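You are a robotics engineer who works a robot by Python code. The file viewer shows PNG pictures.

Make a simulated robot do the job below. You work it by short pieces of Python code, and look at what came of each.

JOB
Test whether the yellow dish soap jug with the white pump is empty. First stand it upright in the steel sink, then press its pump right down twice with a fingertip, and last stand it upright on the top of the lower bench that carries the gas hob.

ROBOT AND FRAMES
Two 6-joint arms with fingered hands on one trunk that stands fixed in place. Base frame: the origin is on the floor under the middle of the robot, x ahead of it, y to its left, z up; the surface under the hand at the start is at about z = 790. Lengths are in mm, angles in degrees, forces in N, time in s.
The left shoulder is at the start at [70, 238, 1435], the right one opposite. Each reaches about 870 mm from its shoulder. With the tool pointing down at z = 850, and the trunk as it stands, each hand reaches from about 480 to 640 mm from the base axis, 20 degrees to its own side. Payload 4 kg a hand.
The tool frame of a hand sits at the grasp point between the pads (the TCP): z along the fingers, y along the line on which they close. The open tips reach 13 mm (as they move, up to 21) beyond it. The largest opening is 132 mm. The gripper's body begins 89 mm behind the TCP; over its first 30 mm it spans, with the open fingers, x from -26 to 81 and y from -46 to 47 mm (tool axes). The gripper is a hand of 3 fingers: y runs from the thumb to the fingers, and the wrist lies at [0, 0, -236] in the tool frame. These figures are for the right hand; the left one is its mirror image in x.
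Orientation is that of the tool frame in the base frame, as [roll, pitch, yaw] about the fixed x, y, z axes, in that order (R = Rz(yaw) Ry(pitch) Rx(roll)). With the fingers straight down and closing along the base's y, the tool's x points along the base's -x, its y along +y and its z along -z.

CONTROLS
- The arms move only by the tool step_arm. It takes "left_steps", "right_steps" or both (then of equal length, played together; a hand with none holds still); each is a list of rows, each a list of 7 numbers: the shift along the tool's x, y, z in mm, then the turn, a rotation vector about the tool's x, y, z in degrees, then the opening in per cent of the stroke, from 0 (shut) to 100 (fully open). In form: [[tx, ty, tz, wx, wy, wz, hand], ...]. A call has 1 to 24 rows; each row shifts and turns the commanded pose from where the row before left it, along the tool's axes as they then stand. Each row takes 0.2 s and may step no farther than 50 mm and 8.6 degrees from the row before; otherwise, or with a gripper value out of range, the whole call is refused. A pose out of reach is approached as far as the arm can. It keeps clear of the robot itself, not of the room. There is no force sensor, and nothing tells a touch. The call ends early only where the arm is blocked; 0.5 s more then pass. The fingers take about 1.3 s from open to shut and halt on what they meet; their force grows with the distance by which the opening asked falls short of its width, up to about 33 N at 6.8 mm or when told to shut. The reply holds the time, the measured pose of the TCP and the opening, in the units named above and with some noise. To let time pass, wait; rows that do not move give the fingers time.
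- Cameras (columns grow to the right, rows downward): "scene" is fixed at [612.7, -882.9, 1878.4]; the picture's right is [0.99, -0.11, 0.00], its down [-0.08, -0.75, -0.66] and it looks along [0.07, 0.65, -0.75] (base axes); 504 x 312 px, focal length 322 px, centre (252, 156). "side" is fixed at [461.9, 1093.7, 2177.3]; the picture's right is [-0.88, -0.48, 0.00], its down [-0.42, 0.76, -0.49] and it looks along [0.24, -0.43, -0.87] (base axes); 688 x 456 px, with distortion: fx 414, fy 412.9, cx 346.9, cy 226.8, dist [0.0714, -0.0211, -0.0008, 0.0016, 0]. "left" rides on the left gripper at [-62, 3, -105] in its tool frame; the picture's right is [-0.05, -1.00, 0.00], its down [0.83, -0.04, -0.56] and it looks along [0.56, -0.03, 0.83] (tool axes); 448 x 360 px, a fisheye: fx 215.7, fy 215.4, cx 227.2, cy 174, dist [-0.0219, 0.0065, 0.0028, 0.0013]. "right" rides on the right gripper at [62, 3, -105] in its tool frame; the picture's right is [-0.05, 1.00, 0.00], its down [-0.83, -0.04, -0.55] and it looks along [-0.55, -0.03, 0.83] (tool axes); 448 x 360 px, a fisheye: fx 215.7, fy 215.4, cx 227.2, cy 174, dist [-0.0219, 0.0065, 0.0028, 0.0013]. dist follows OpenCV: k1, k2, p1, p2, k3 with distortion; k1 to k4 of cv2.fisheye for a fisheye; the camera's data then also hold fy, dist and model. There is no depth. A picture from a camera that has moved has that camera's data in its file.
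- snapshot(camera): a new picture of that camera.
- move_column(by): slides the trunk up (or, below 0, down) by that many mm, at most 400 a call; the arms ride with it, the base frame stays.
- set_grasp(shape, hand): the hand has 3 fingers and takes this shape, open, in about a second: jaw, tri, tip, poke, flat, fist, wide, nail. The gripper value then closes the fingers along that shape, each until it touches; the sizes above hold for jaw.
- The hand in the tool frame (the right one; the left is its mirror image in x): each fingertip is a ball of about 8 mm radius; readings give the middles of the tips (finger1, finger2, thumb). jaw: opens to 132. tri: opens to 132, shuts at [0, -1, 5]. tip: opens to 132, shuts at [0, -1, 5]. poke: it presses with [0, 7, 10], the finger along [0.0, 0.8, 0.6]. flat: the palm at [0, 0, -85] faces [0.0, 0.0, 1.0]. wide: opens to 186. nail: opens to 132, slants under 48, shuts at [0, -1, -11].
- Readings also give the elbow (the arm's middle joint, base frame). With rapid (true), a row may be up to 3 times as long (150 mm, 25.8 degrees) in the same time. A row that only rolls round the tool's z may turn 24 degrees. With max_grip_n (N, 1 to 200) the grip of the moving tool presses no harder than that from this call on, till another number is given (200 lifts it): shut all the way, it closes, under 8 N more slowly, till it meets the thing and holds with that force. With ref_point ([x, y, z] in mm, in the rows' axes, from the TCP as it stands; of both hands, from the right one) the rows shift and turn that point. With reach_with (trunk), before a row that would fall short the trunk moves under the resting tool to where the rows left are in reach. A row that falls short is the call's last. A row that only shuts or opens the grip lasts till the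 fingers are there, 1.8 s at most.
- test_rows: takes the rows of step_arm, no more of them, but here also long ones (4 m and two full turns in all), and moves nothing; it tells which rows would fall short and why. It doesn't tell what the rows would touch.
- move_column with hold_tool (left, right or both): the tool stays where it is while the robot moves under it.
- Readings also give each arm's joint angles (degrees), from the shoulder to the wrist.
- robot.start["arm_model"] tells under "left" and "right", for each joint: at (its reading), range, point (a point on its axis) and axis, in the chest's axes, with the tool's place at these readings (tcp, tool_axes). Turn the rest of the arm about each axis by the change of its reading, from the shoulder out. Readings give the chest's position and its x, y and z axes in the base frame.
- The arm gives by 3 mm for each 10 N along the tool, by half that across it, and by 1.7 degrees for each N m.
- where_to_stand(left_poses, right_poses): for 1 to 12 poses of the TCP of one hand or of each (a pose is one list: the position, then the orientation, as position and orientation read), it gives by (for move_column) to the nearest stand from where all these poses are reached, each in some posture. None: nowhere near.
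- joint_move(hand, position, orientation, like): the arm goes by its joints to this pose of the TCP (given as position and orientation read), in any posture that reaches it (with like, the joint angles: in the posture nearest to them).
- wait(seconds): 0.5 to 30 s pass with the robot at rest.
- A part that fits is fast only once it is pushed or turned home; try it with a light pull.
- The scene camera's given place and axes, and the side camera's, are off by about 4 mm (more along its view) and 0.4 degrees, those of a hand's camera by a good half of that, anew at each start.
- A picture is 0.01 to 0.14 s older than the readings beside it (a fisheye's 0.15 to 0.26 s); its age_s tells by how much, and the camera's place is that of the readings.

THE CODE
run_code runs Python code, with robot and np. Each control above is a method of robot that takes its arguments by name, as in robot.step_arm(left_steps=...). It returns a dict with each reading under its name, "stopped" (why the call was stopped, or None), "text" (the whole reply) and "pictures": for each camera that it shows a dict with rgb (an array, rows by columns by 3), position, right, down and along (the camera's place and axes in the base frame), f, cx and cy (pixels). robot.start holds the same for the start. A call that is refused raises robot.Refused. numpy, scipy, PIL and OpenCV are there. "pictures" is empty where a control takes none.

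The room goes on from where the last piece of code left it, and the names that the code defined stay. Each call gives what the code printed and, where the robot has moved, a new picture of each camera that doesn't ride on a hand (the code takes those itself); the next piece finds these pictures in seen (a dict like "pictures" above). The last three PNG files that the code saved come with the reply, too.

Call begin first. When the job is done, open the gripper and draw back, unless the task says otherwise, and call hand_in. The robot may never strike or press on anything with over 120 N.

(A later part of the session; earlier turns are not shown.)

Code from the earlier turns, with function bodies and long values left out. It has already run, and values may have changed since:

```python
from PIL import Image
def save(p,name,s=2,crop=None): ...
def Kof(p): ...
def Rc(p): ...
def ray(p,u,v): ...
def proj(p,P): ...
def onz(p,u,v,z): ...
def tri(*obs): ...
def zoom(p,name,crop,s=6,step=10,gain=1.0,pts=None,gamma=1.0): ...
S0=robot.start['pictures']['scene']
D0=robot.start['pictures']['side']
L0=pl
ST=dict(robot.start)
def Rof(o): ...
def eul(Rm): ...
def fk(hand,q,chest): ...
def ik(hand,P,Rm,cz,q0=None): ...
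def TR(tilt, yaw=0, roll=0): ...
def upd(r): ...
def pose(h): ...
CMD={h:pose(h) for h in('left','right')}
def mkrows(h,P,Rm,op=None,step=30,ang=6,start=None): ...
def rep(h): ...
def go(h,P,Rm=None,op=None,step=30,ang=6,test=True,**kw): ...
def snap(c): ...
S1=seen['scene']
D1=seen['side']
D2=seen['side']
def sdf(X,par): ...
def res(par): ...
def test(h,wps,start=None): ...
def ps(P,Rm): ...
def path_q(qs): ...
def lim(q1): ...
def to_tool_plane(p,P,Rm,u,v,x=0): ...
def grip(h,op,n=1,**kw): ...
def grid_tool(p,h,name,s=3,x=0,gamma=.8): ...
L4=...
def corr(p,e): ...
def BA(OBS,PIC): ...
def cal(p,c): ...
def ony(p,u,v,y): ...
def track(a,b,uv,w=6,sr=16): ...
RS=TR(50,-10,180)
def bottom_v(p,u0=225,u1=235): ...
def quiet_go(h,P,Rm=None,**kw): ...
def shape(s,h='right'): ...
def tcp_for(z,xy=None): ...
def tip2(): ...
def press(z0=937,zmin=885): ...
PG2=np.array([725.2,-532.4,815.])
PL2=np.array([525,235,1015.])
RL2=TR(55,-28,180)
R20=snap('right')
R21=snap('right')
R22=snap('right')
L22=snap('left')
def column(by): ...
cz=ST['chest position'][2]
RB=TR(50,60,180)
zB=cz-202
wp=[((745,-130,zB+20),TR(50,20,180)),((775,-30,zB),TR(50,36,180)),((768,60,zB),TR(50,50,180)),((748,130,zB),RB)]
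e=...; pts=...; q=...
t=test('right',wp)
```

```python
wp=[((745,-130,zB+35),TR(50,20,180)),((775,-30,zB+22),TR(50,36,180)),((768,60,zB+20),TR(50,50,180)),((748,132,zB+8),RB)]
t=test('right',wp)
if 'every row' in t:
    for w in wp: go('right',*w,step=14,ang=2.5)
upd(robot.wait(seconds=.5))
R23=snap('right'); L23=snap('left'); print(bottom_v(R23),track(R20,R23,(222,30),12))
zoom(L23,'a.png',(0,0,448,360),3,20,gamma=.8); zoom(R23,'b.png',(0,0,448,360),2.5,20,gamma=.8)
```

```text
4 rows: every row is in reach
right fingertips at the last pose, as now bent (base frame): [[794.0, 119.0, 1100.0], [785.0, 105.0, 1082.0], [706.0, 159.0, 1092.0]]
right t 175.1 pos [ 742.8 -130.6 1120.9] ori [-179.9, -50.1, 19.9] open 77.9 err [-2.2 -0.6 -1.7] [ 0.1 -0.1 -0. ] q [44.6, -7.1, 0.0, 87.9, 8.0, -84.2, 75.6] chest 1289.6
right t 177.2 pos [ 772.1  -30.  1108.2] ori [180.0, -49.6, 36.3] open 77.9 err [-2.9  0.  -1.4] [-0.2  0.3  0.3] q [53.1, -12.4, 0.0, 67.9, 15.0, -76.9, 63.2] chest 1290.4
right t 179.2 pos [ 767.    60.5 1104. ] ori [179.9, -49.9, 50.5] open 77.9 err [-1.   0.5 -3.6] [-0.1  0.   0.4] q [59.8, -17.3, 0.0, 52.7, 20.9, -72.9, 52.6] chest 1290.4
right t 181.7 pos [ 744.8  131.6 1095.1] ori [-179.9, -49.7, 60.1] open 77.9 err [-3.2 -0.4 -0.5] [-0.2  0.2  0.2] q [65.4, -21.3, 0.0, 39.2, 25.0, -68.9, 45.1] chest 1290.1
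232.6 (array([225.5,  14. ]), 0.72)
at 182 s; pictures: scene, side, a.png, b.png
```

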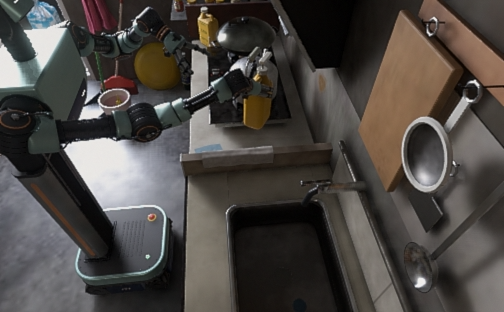

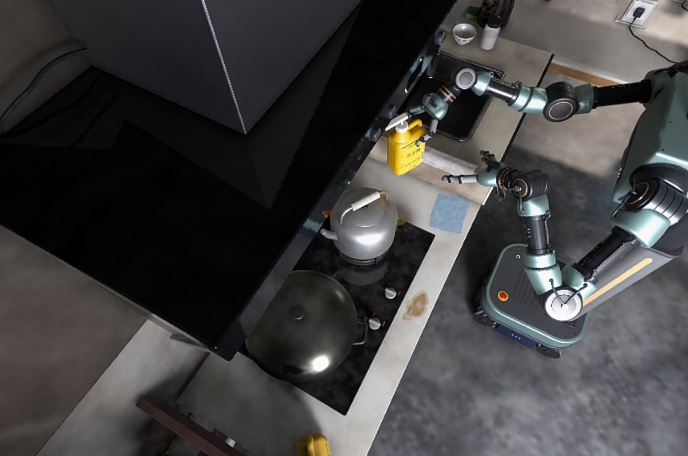

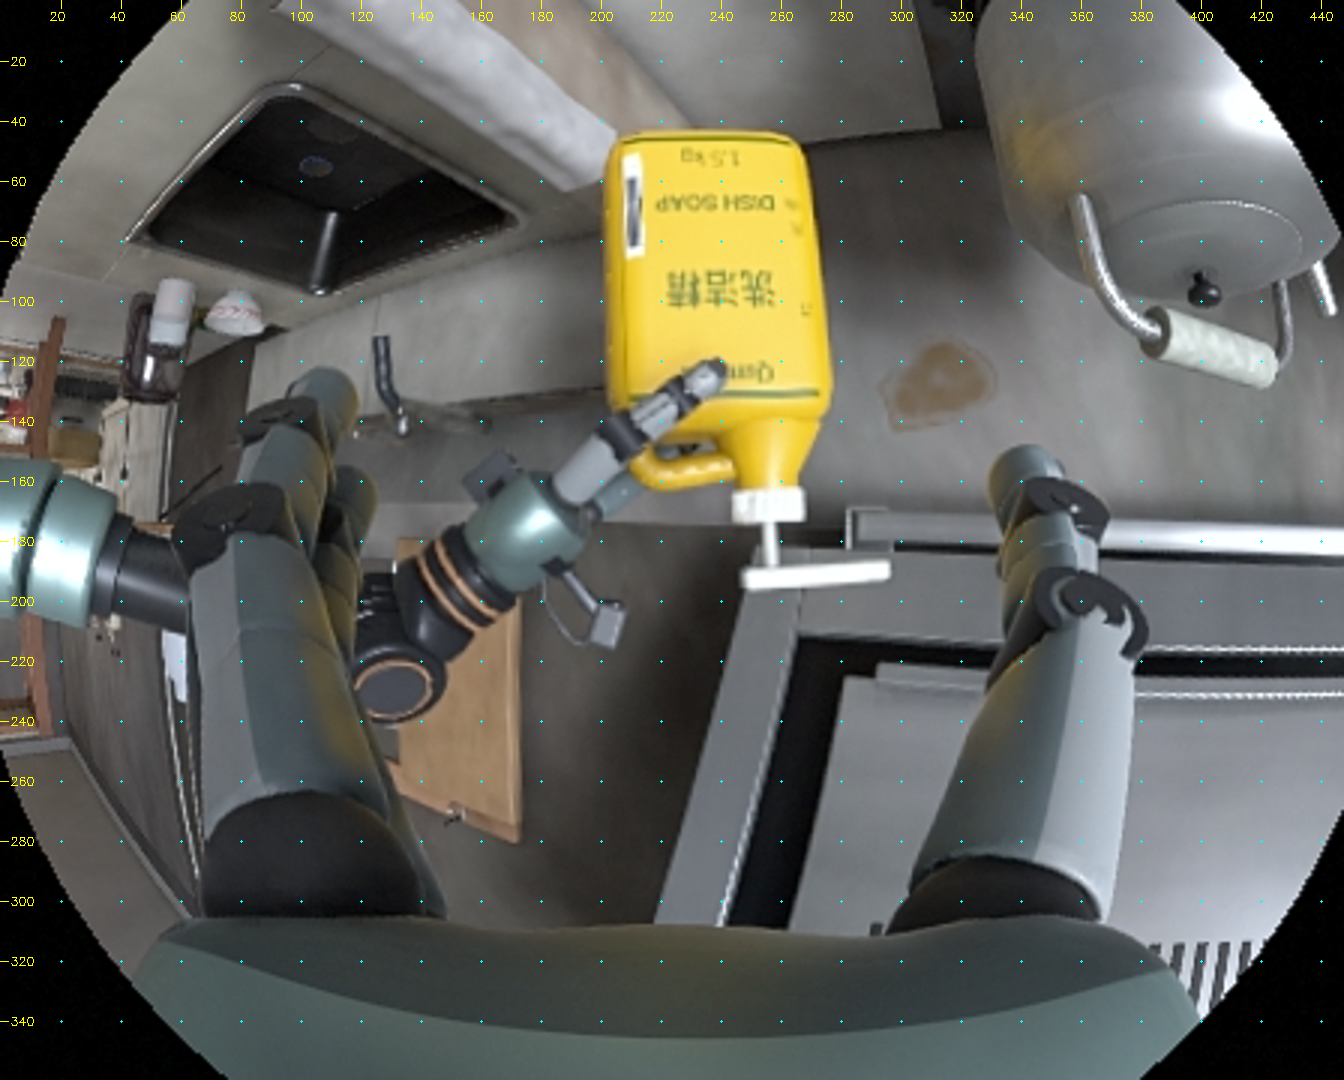

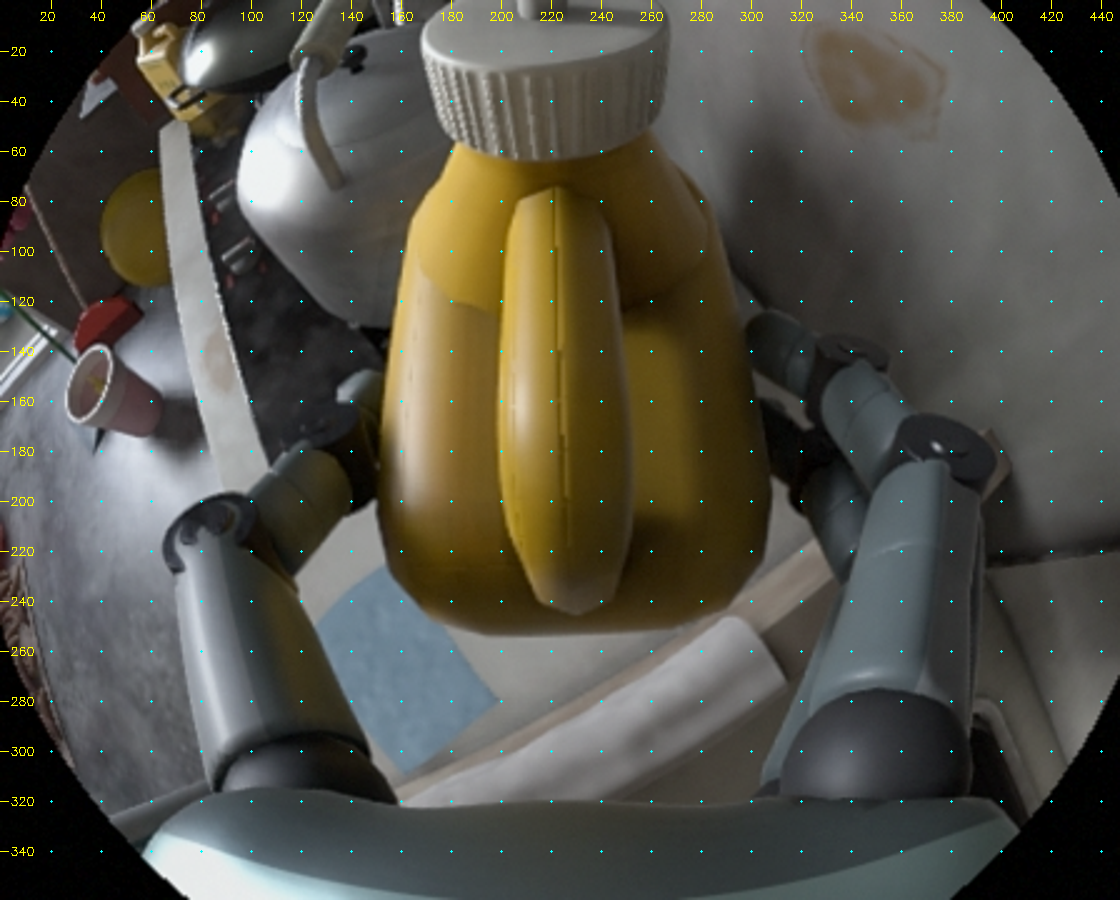

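```python
Rk=cal(R23,'R')
for uv,l,d in [((198.5,280),(297.7,98.3),(438,193)),((166,308),(298,141),(468,200.5)),((155,226),(235.6,102),(429,225)),((125.5,253),(240.8,145.3),(460.5,233))]:
    print(tri((Rk,*uv),(cal(L0,'L'),*l),(cal(D0,'D'),*d)))
def jugplane(p,u,v,off=40):
    P,Rm=pose('right'); n=Rm[:,1]; o,d=ray(p,u,v); X=o+d*((P-off*n-o)@n)/(d@n); h=np.array([Rm[0,2],Rm[1,2],0]); h/=np.linalg.norm(h)
    return np.array([(X-P)@h,X[2]-P[2]])
Lk=cal(L23,'L')
a,b=jugplane(Lk,208,46.5),jugplane(Lk,262,46.5); c,d=jugplane(Lk,245,132),jugplane(Lk,272,130.7); e,f_=jugplane(Lk,248,195,10),jugplane(Lk,296,191.5,10)
print(a,b,np.degrees(np.arctan2(*(b-a)[::-1])),c,d,np.degrees(np.arctan2(*(d-c)[::-1])),e,f_,np.degrees(np.arctan2(*(f_-e)[::-1])))
for i in range(4): column(-40)
upd(robot.wait(seconds=.5)); R24=snap('right'); L24=snap('left'); S24=snap('scene')
zoom(L24,'a.png',(90,20,350,250),4.5,10,gamma=.8); zoom(S24,'b.png',(160,60,320,180),8,10,gamma=.8)
```

```text
(array([602. ,  48.7, 726.4]), array([2.8, 1.4, 2. ]))
(array([480.6,  20.3, 716.2]), array([5.5, 6. , 1.4]))
(array([574.4, 208. , 721.6]), array([3.2, 2.7, 1.6]))
(array([455.3, 185.1, 718.6]), array([8.6, 5.5, 4.8]))
[ -48.6 -146.7] [  46.  -156.6] -6.011925137379388 [18.5  6.5] [61.2  1.1] -7.19800352966415 [ 31.6 104.2] [116.   96.1] -5.494922466998709
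right t 183.3 pos [ 745.6  132.6 1055.7] ori [-179.9, -49.7, 60.1] open 77.9 err [-2.4  0.6  0.1] [-0.2  0.2  0.2] q [65.3, -21.2, 0.0, 39.0, 25.2, -68.5, 44.8] chest 1253.7
right t 184.4 pos [ 746.2  133.3 1016.6] ori [-179.9, -49.7, 60.2] open 77.3 err [-1.8  1.3  1. ] [-0.2  0.2  0.3] q [65.4, -21.3, 0.0, 39.1, 25.1, -68.8, 45.1] chest 1211.1
right t 185.6 pos [746.  132.4 977.3] ori [-180.0, -49.7, 60.2] open 77.3 err [-2.   0.4  1.7] [-0.3  0.1  0.2] q [65.5, -21.2, 0.0, 38.8, 25.1, -68.5, 44.9] chest 1171.4
right t 186.7 pos [745.4 131.9 936. ] ori [-180.0, -49.7, 60.2] open 77.3 err [-2.6 -0.1  0.4] [-0.3  0.1  0.2] q [65.3, -21.3, 0.0, 39.0, 25.1, -68.5, 44.9] chest 1132.3
at 187 s; pictures: scene, side, a.png, b.png
```

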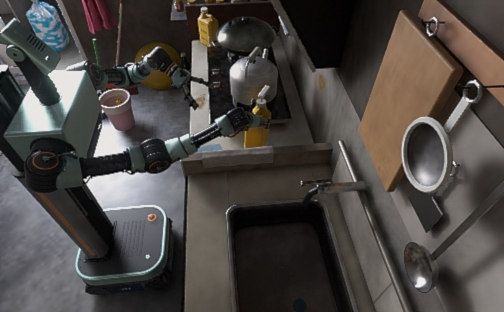

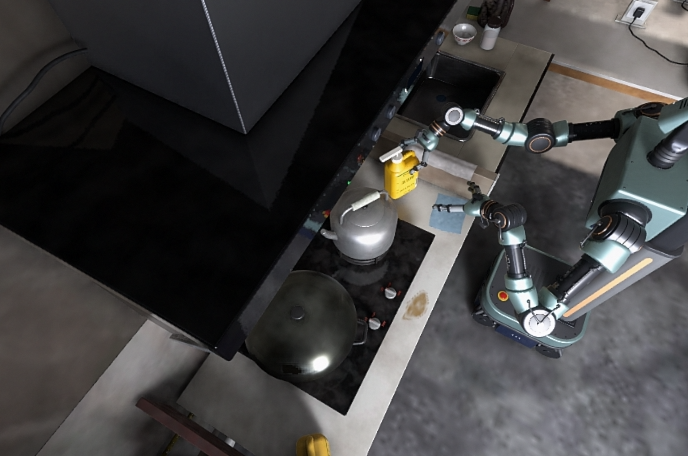

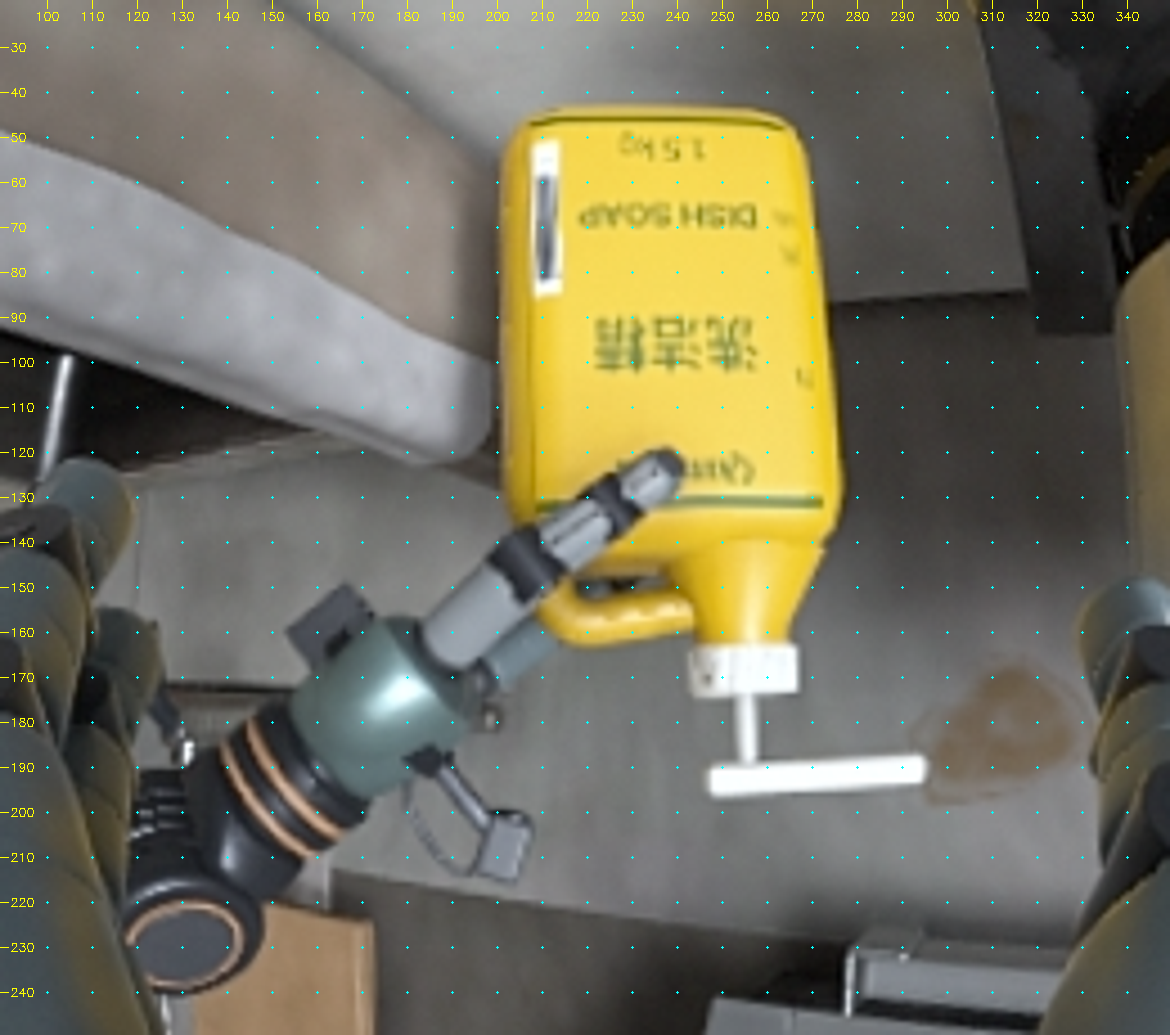

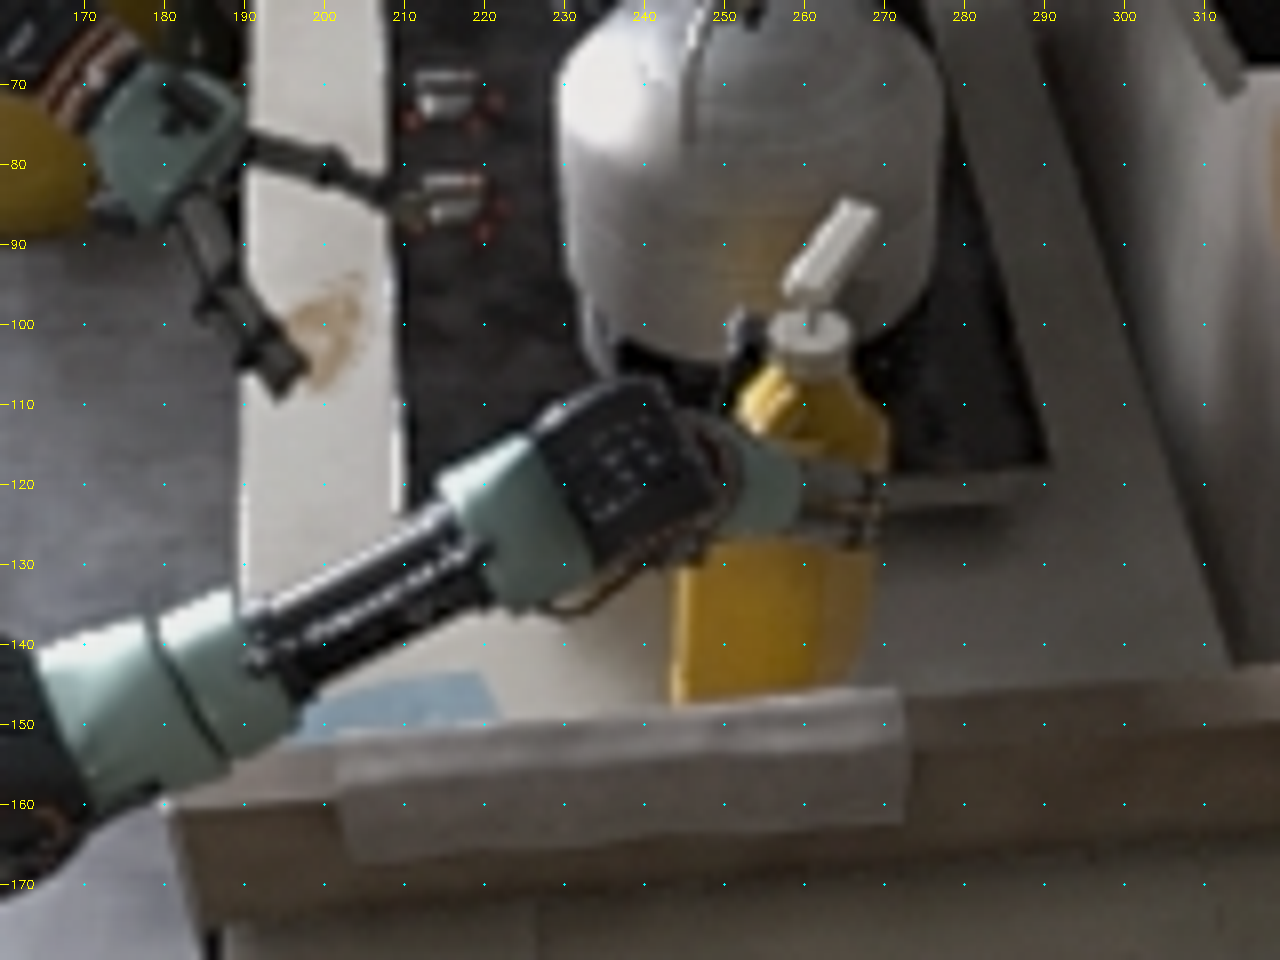

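```python
column(-25); upd(robot.wait(seconds=.5))
Pc=CMD['right'][0].copy(); hb=np.array([np.cos(np.radians(60)),np.sin(np.radians(60)),0])
t=test('right',[(Pc-[0,0,15],RB),(Pc-[0,0,30],RB),(Pc-[0,0,38]-20*hb,RB)])
def tilt_now():
    Lx=snap('left'); Lk=cal(Lx,'L')
    a=jugplane(Lk,*track(L24,Lx,(211,54),6,20)[0]); b=jugplane(Lk,*track(L24,Lx,(256,168),8,20)[0],off=20)
    return round(np.degrees(np.arctan2(*(b-a))),1),a,b,Lx
Lk=cal(L24,'L'); print(tilt_now()[:3])
if 'every row' in t:
    e0=(pose('right')[0]-CMD['right'][0])[2]; t0=tilt_now()[0]
    for dz in range(3,31,3):
        quiet_go('right',Pc-[0,0,dz],RB); upd(robot.wait(seconds=.5)); e=pose('right')[0]-CMD['right'][0]
        tl,a,b,Lx=tilt_now(); print(dz,pose('right')[0],e,tl,a,b,ST['right_opening'])
        if e[2]>e0+2.5 or tl<t0-.8: break
    zoom(Lx,'a.png',(90,0,350,230),4.5,10,gamma=.8)
```

```text
right t 188.2 pos [744.6 133.  909.9] ori [180.0, -49.7, 60.2] open 77.3 err [-3.4  1.  -0.7] [-0.3  0.1  0.2] q [65.4, -21.2, 0.0, 38.6, 25.2, -68.3, 44.8] chest 1106.9
3 rows: every row is in reach
right fingertips at the last pose, as now bent (base frame): [[783.0, 101.0, 877.0], [776.0, 88.0, 859.0], [696.0, 141.0, 869.0]]
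(np.float64(23.6), array([ -41.8, -132.1]), array([41.3, 57.9]))
3 [745.3 133.6 906.9] [-2.7  1.6 -0.7] 24.1 [ -42.9 -131.6] [42.4 58.6] 77.3
6 [745.6 132.5 903.8] [-2.4  0.5 -0.8] 24.0 [ -43.3 -132.5] [41.5 58.3] 77.3
9 [746.1 130.9 900.7] [-1.9 -1.1 -0.9] 23.8 [ -42. -133.] [42.4 58.5] 77.3
12 [744.4 132.7 897.6] [-3.6  0.7 -1. ] 24.1 [ -42.8 -131.1] [42.4 59.3] 77.3
15 [745.7 132.5 894.8] [-2.3  0.5 -0.8] 23.0 [ -41.  -131.6] [40.3 59.8] 77.2
18 [747.4 133.  892.9] [-0.6  1.   0.3] 21.5 [ -40.2 -133.8] [36.5 60.6] 77.1
at 196 s; pictures: scene, side, a.png
```

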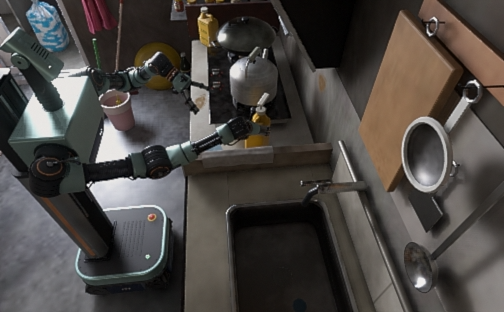

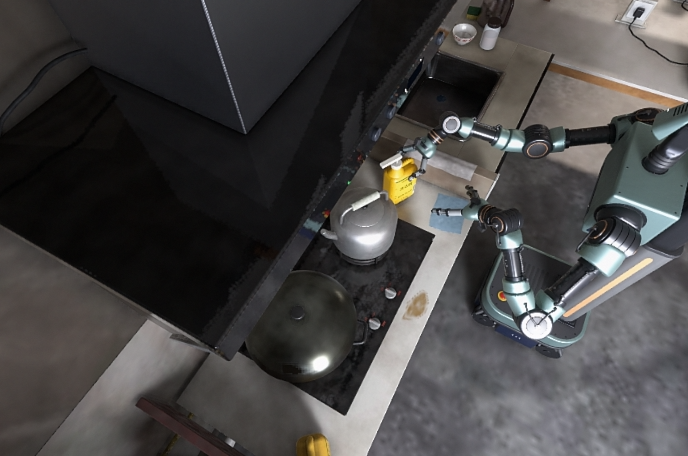

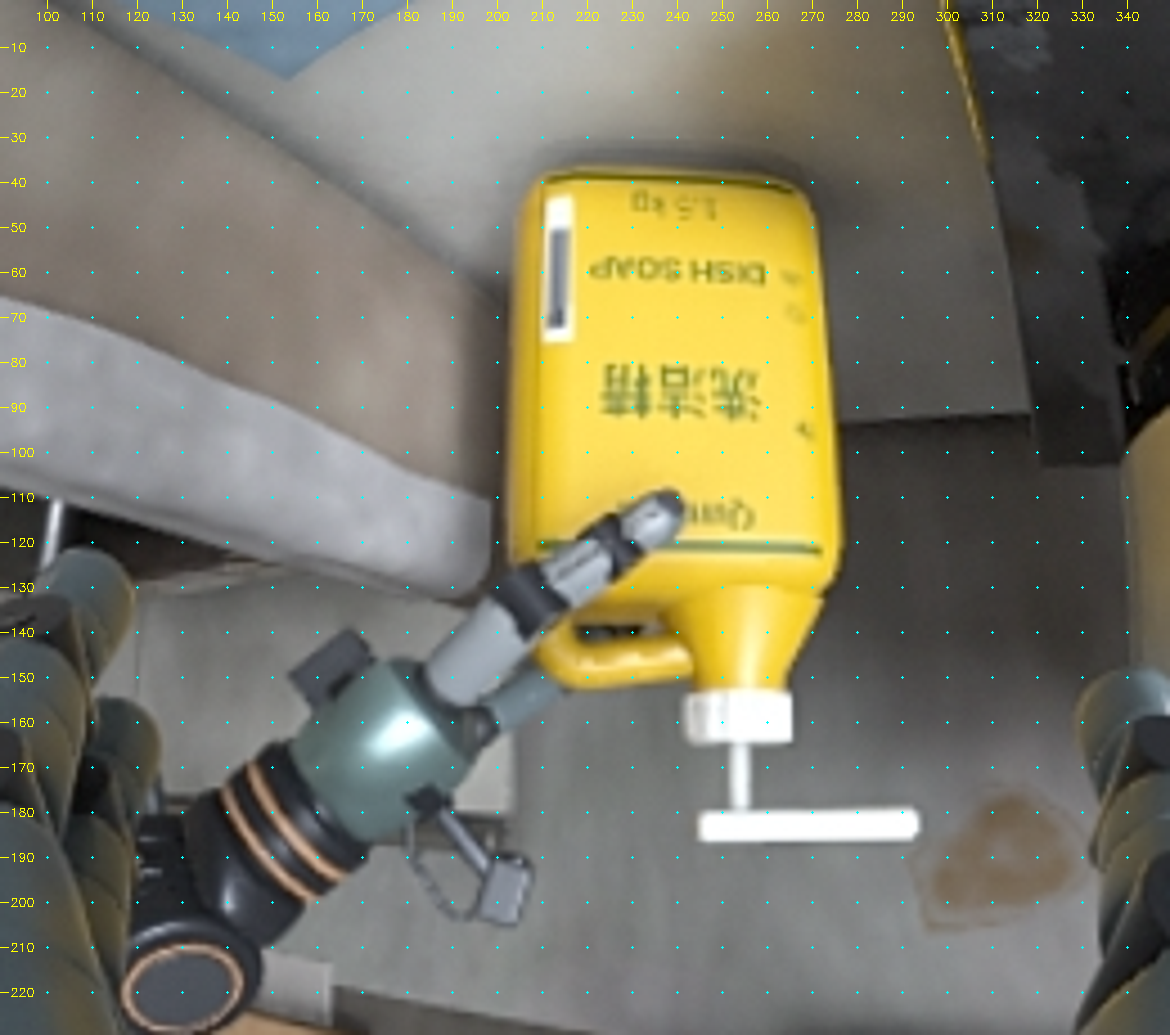

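```python
prev=21.5
for back,dn in [(3,19.5),(6,21),(8,22.5),(9,24),(9,25.5)]:
    quiet_go('right',Pc-[0,0,dn]-back*hb,RB); upd(robot.wait(seconds=.6)); e=pose('right')[0]-CMD['right'][0]
    tl,a,b,Lx=tilt_now(); print(back,dn,pose('right')[0],e,tl,a,b,ST['right_opening'])
    if e[2]>2.2 : break
    prev=tl
zoom(Lx,'a.png',(90,0,350,230),4.5,10,gamma=.8)
```

```text
3 19.5 [744.1 130.2 891. ] [-2.4  0.8 -0.1] 20.5 [ -36.5 -132.3] [36.2 62.3] 77.0
6 21 [742.9 125.9 890.5] [-2.1 -0.9  0.9] 19.2 [ -34.  -133.6] [34.8 63.6] 77.0
8 22.5 [741.4 124.8 889.4] [-2.6 -0.3  1.3] 18.9 [ -32.9 -133.3] [34.6 64. ] 77.0
9 24 [741.4 124.7 889.3] [-2.1  0.5  2.7] 18.9 [ -32.4 -132.7] [35.1 64.5] 77.0
at 201 s; pictures: scene, side, a.png
```

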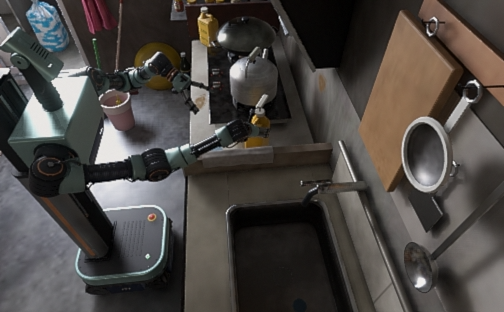

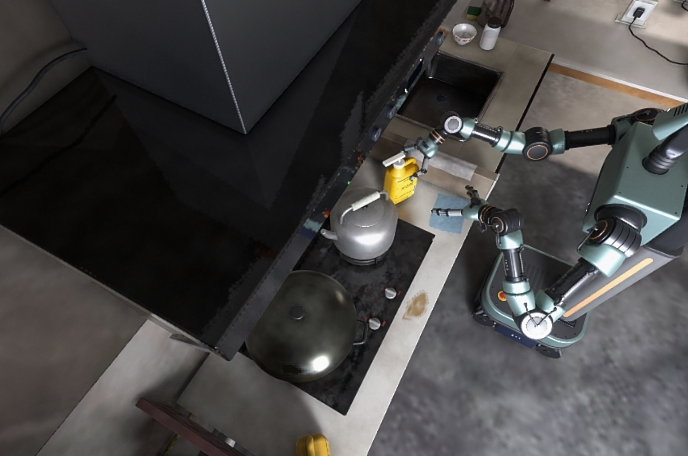

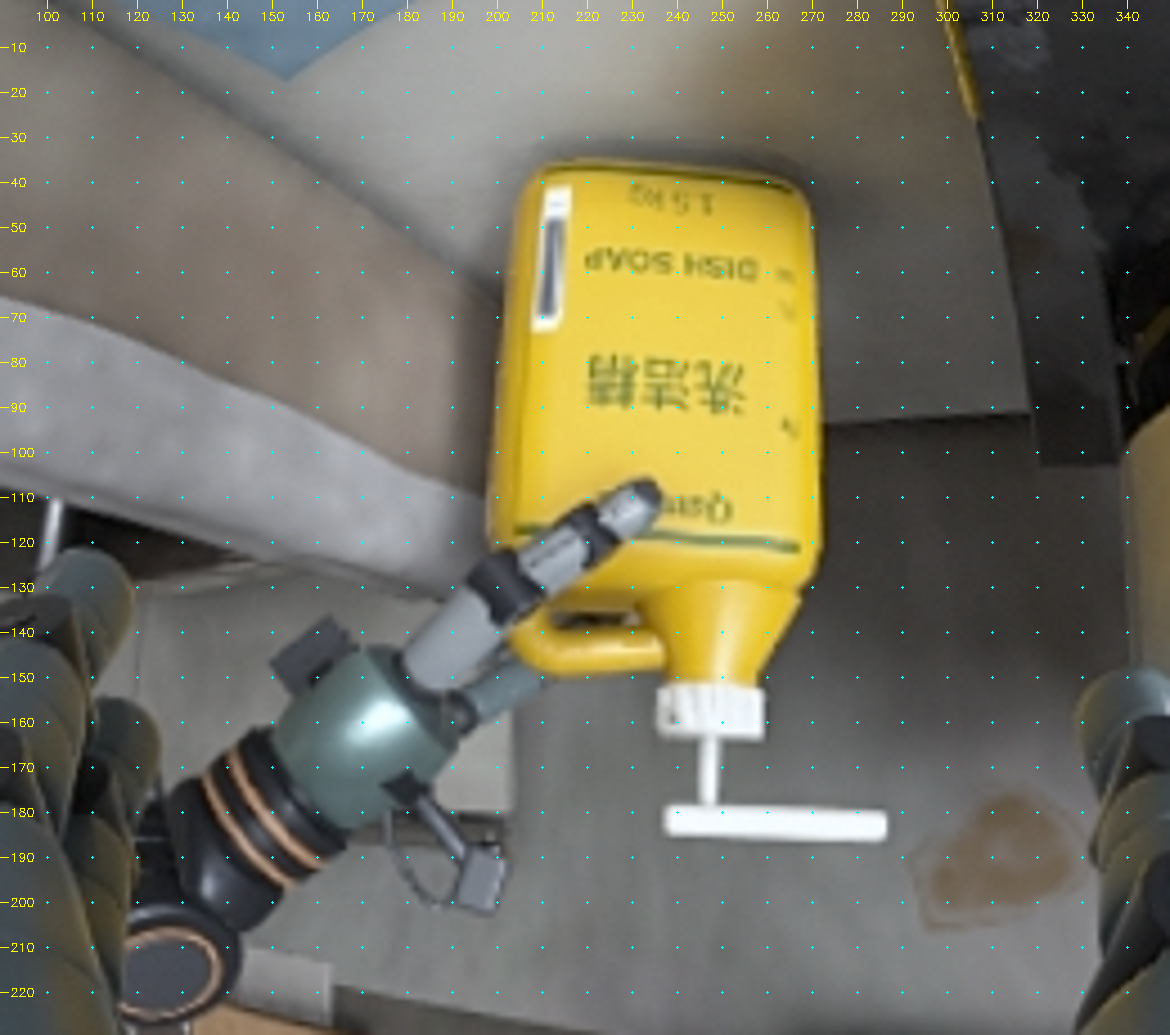

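```python
quiet_go('right',Pc-[0,0,21.5]-9*hb,RB); upd(robot.wait(seconds=.5))
grip('right',68); grip('right',100); upd(robot.wait(seconds=.5)); rep('right'); La=snap('left')
P0=CMD['right'][0].copy()
wp=[(P0-50*RB[:,2]+[6,0,10],RB),(P0-115*RB[:,2]+[12,0,30],RB)]
t=test('right',wp)
if 'every row' in t:
    for w in wp: go('right',*w,step=12)
upd(robot.wait(seconds=1)); Lb=snap('left'); R25=snap('right')
print(track(La,Lb,(240,86),10),track(La,Lb,(248,158),8))
zoom(Lb,'a.png',(90,0,350,260),4,10,gamma=.8); save(R25,'b.png',2.5)
```

```text
right opening 87.9 [[12.7, 53.5, 5.7], [-11.4, 53.6, 5.5], [0.3, -54.1, 4.1]]
right opening 131.2 [[11.9, 73.6, 5.3], [-12.3, 74.3, 4.9], [-0.4, -74.2, 4.7]]
right t 204.8 pos [741.1 125.1 888. ] ori [180.0, -50.0, 60.2] open 131.2 err [-2.4  0.9 -1.1] [ 0.  -0.   0.2] q [62.0, -20.6, 0.0, 40.7, 25.5, -67.8, 43.0] chest 1108.1
2 rows: every row is in reach
right fingertips at the last pose, as now bent (base frame): [[780.0, 21.0, 998.0], [772.0, 8.0, 979.0], [646.0, 88.0, 989.0]]
right t 206.2 pos [727.6  91.5 928.6] ori [-180.0, -49.9, 60.2] open 131.2 err [-2.7  0.5 -2.6] [-0.1  0.   0.2] q [58.4, -19.0, 0.0, 55.9, 24.8, -79.3, 46.4] chest 1108.1
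right t 208.1 pos [709.3  47.6 992.2] ori [-180.0, -50.0, 60.2] open 131.2 err [-2.2 -0.3 -0.8] [0.  0.  0.2] q [59.3, -15.7, 0.0, 67.7, 27.5, -91.2, 50.8] chest 1108.1
(array([240.,  86.]), 1.0) (array([248., 158.]), 1.0)
at 209 s; pictures: scene, side, a.png, b.png
```

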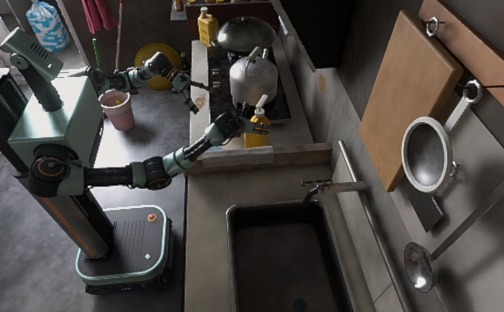

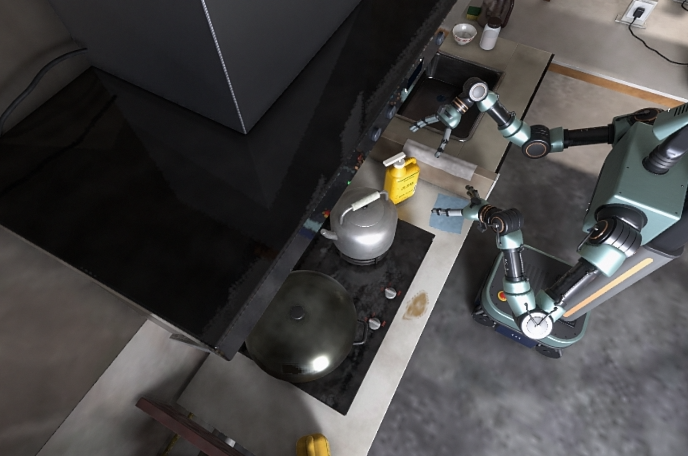

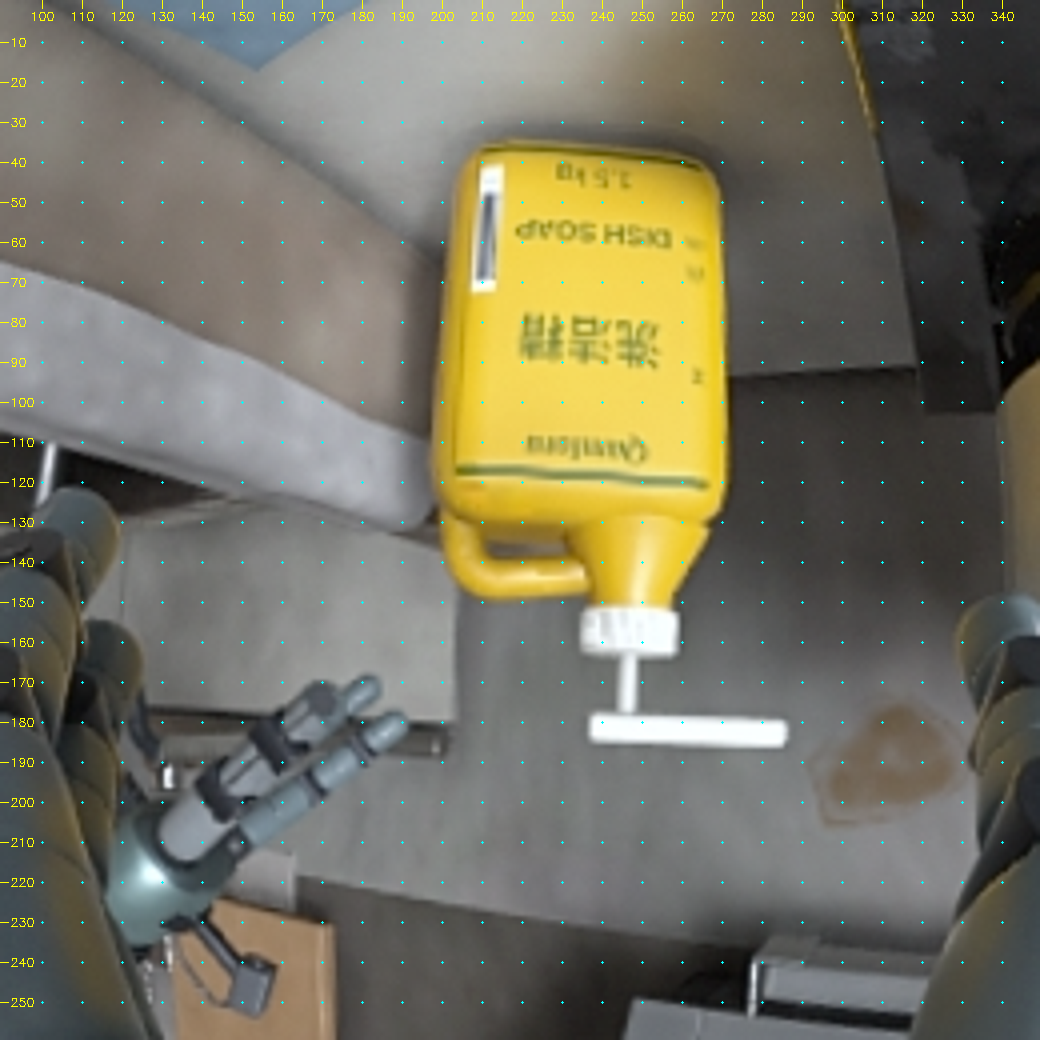

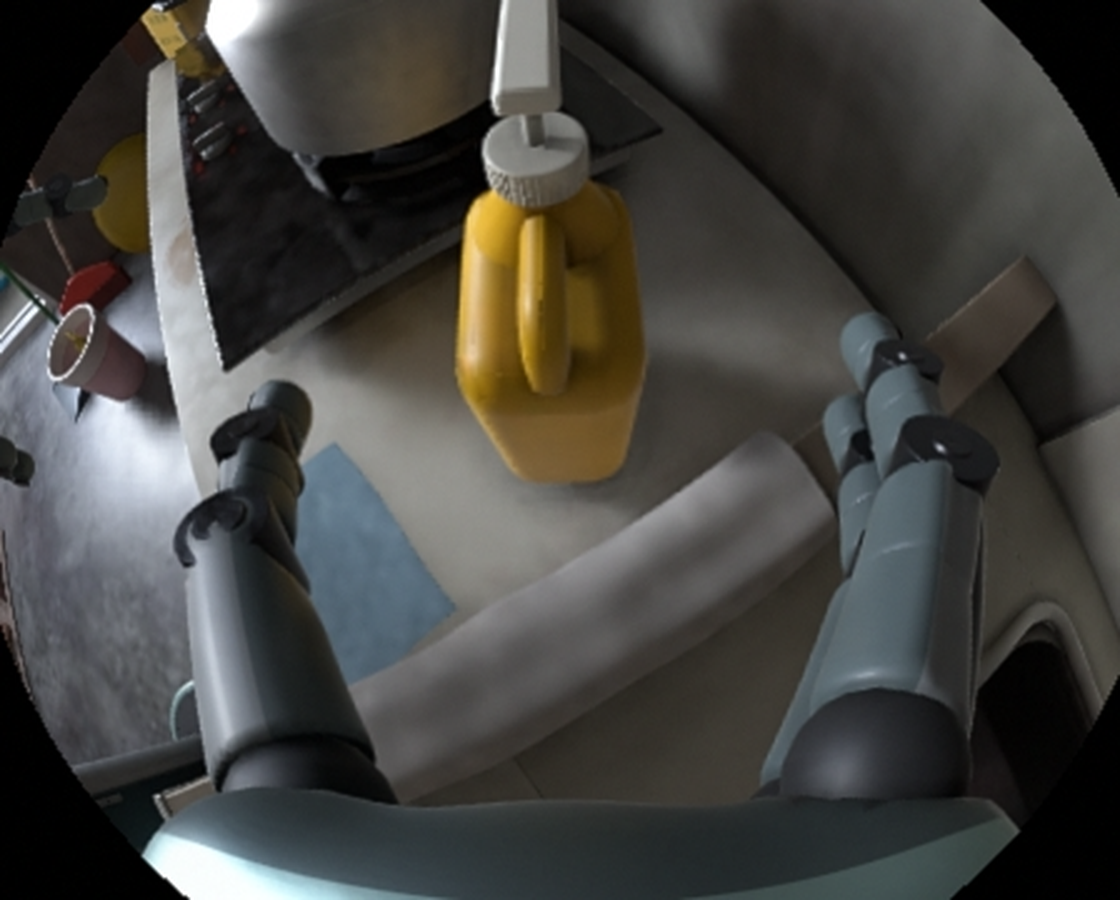

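```python
wp=[((690,-60,1030),TR(52,40,180)),((650,-200,1040),TR(55,10,180))]
t=test('right',wp)
if 'every row' in t:
    for w in wp: go('right',*w,step=20,ang=4)
column(150); upd(robot.wait(seconds=2))
Sf=snap('scene'); Df=snap('side')
def side_by(a,b,crop,s,name):
    ims=[np.array(Image.fromarray((np.clip(p['rgb']/255,0,1)**.75*255).astype(np.uint8)).crop(crop).resize((int((crop[2]-crop[0])*s),int((crop[3]-crop[1])*s)),Image.BICUBIC)) for p in (a,b)]
    Image.fromarray(np.hstack(ims)).save(name)
side_by(S1,Sf,(170,10,380,312),3.4,'a.png'); side_by(D2,Df,(290,0,530,340),3,'b.png')
for n,uv in [('kettle',(345,225)),('blue cloth',(448,214)),('white cloth',(472,172)),('bowl',(464,35)),('knob',(390,293)),('knob2',(374,324)),('pan',(297,312))]:
    print(n,uv,track(D1,Df,uv,9,10))
print('tap',track(S0,Sf,(315,187),12,8))
```

```text
3 rows: every row is in reach
right fingertips at the last pose, as now bent (base frame): [[673.0, -271.0, 1046.0], [659.0, -273.0, 1026.0], [639.0, -125.0, 1036.0]]
right t 210.7 pos [ 687.2  -59.7 1028.1] ori [-179.9, -51.7, 40.2] open 131.2 err [-2.8  0.3 -1.9] [-0.1  0.3  0.3] q [51.8, -9.7, 0.0, 92.8, 21.4, -99.2, 67.3] chest 1108.1
right t 213.5 pos [ 649.4 -198.1 1038.7] ori [-179.9, -54.8, 10.3] open 131.2 err [-0.6  1.9 -1.3] [0.  0.2 0.4] q [43.2, -0.8, 0.0, 114.9, 8.0, -103.5, 85.7] chest 1108.1
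right t 215.9 pos [ 650.6 -199.  1188.9] ori [-179.9, -54.8, 10.3] open 131.2 err [ 0.6  1.  -1.1] [0.  0.2 0.4] q [43.9, -0.7, 0.0, 114.7, 8.1, -104.0, 85.8] chest 1253.2
kettle (345, 225) (array([345., 225.]), 1.0)
blue cloth (448, 214) (array([448., 214.]), 0.92)
white cloth (472, 172) (array([471.8, 172. ]), 0.95)
bowl (464, 35) (array([464.,  35.]), 0.98)
knob (390, 293) (array([390., 293.]), 1.0)
knob2 (374, 324) (array([374., 324.]), 1.0)
pan (297, 312) (array([297., 312.]), 0.99)
tap (array([315., 187.]), 0.9)
at 218 s; pictures: scene, side, a.png, b.png
```

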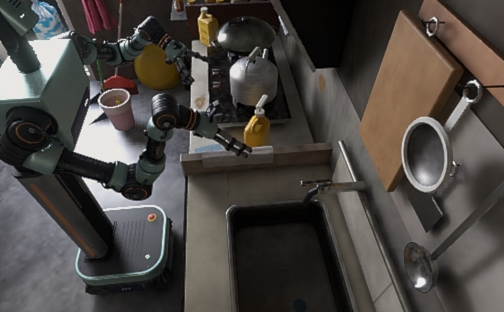

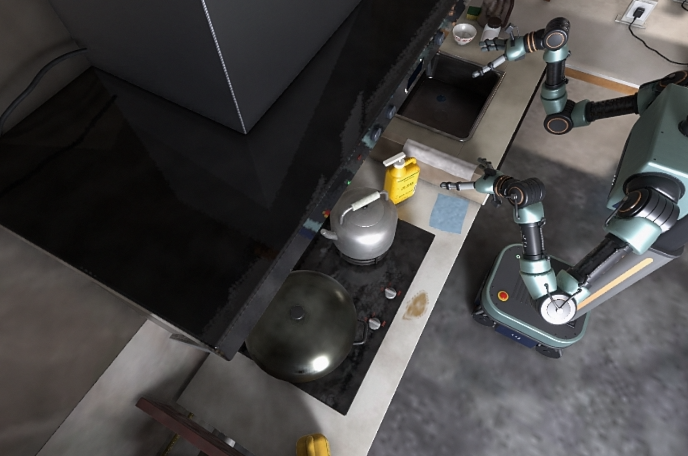

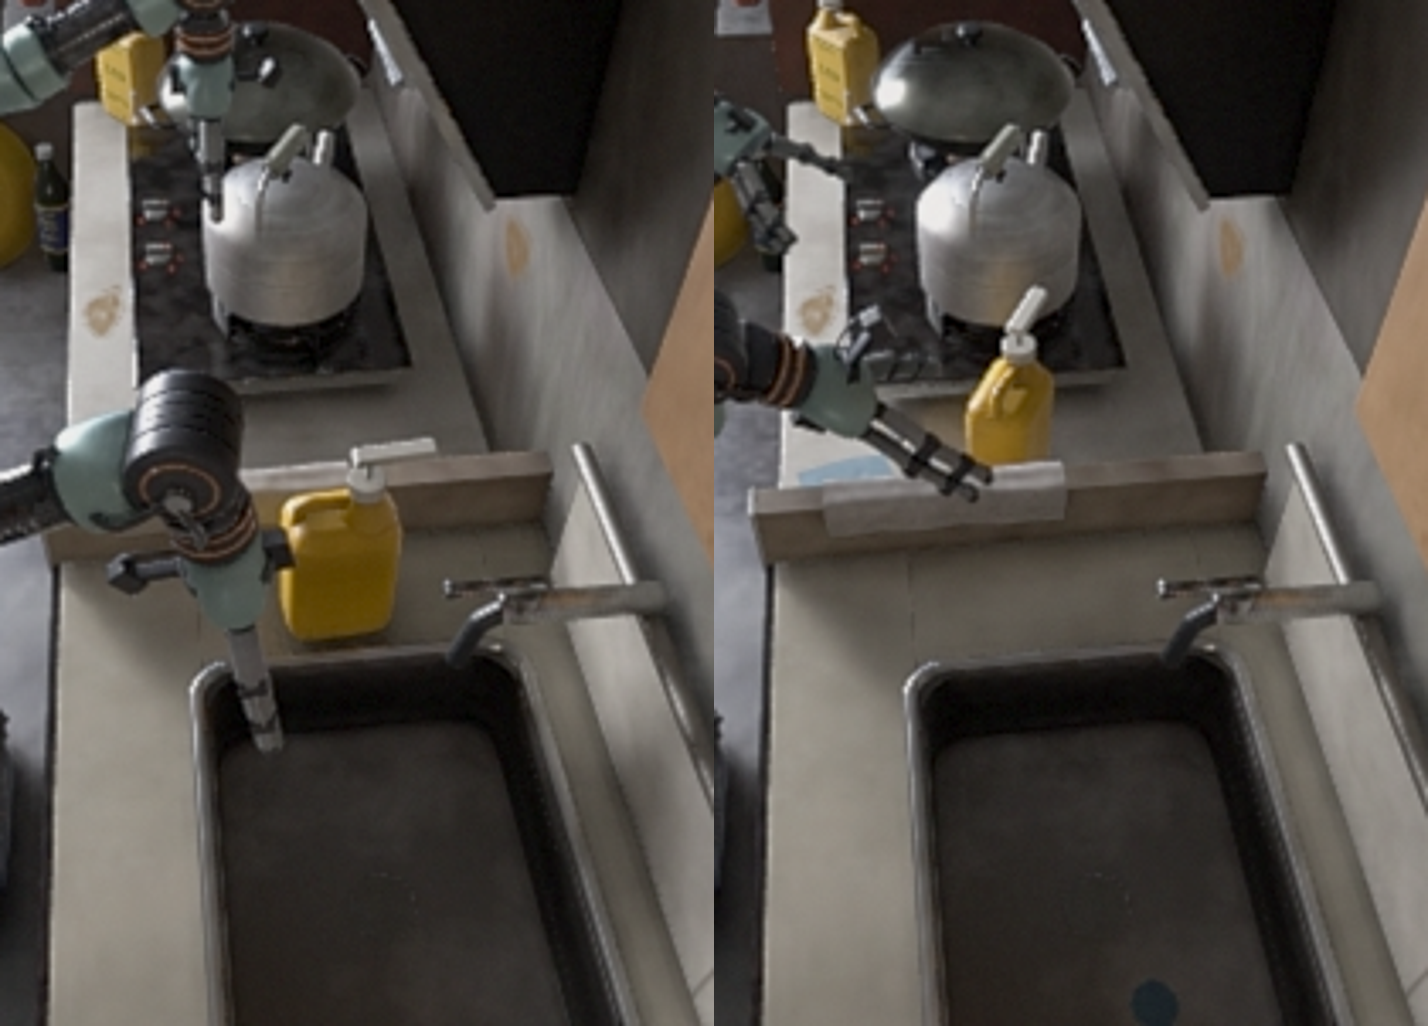

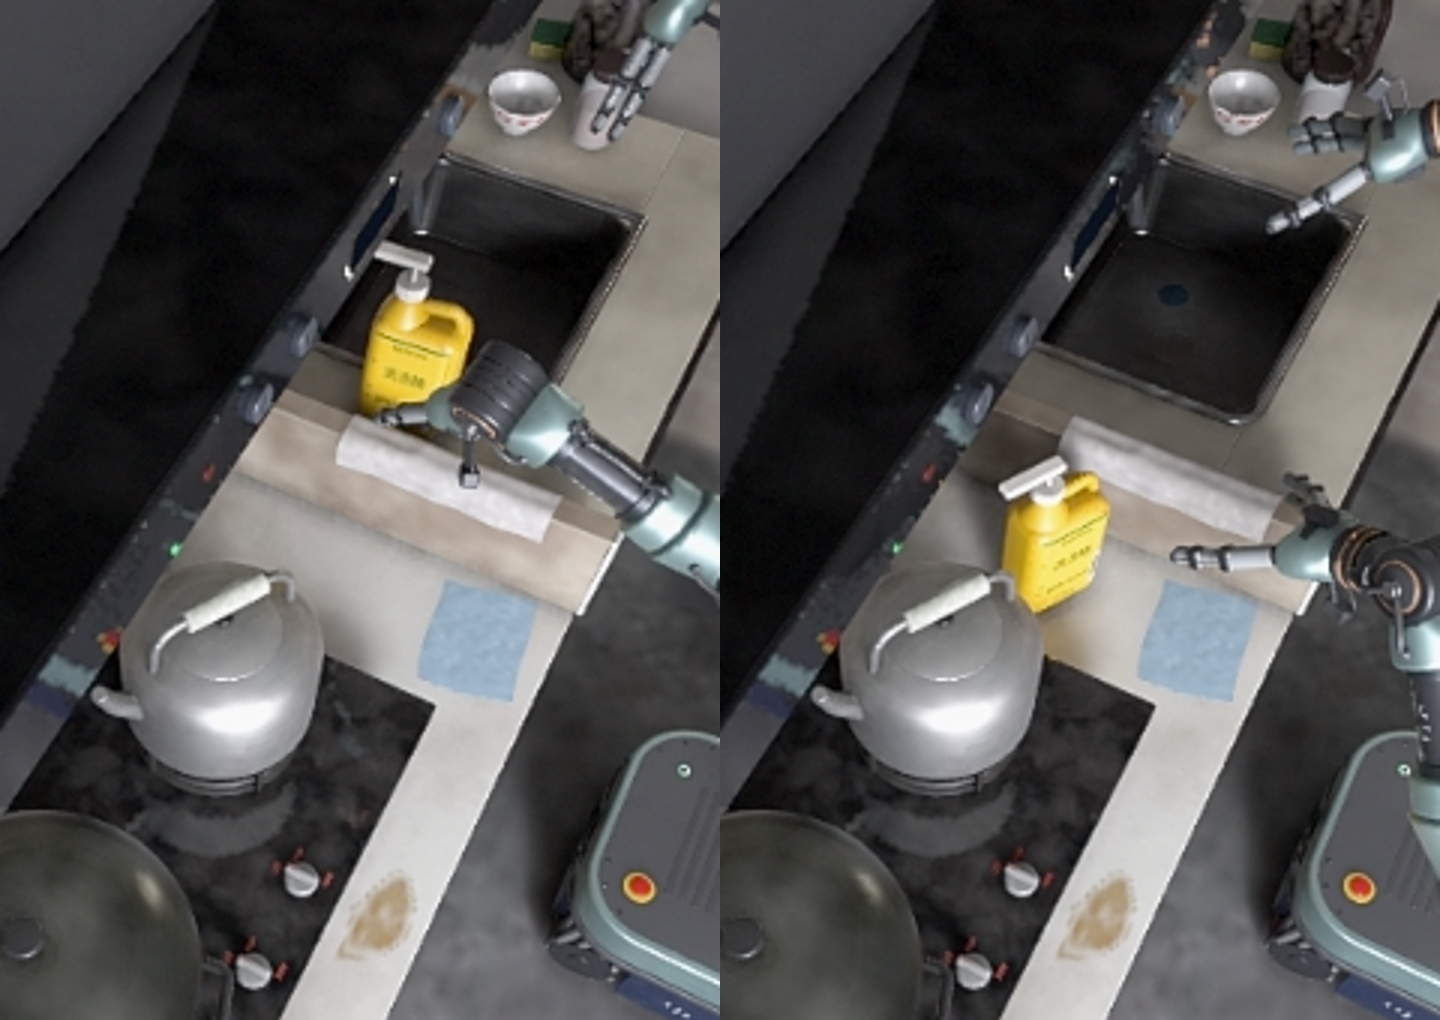

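Request:
hand_in()

```text
Handed in.
```

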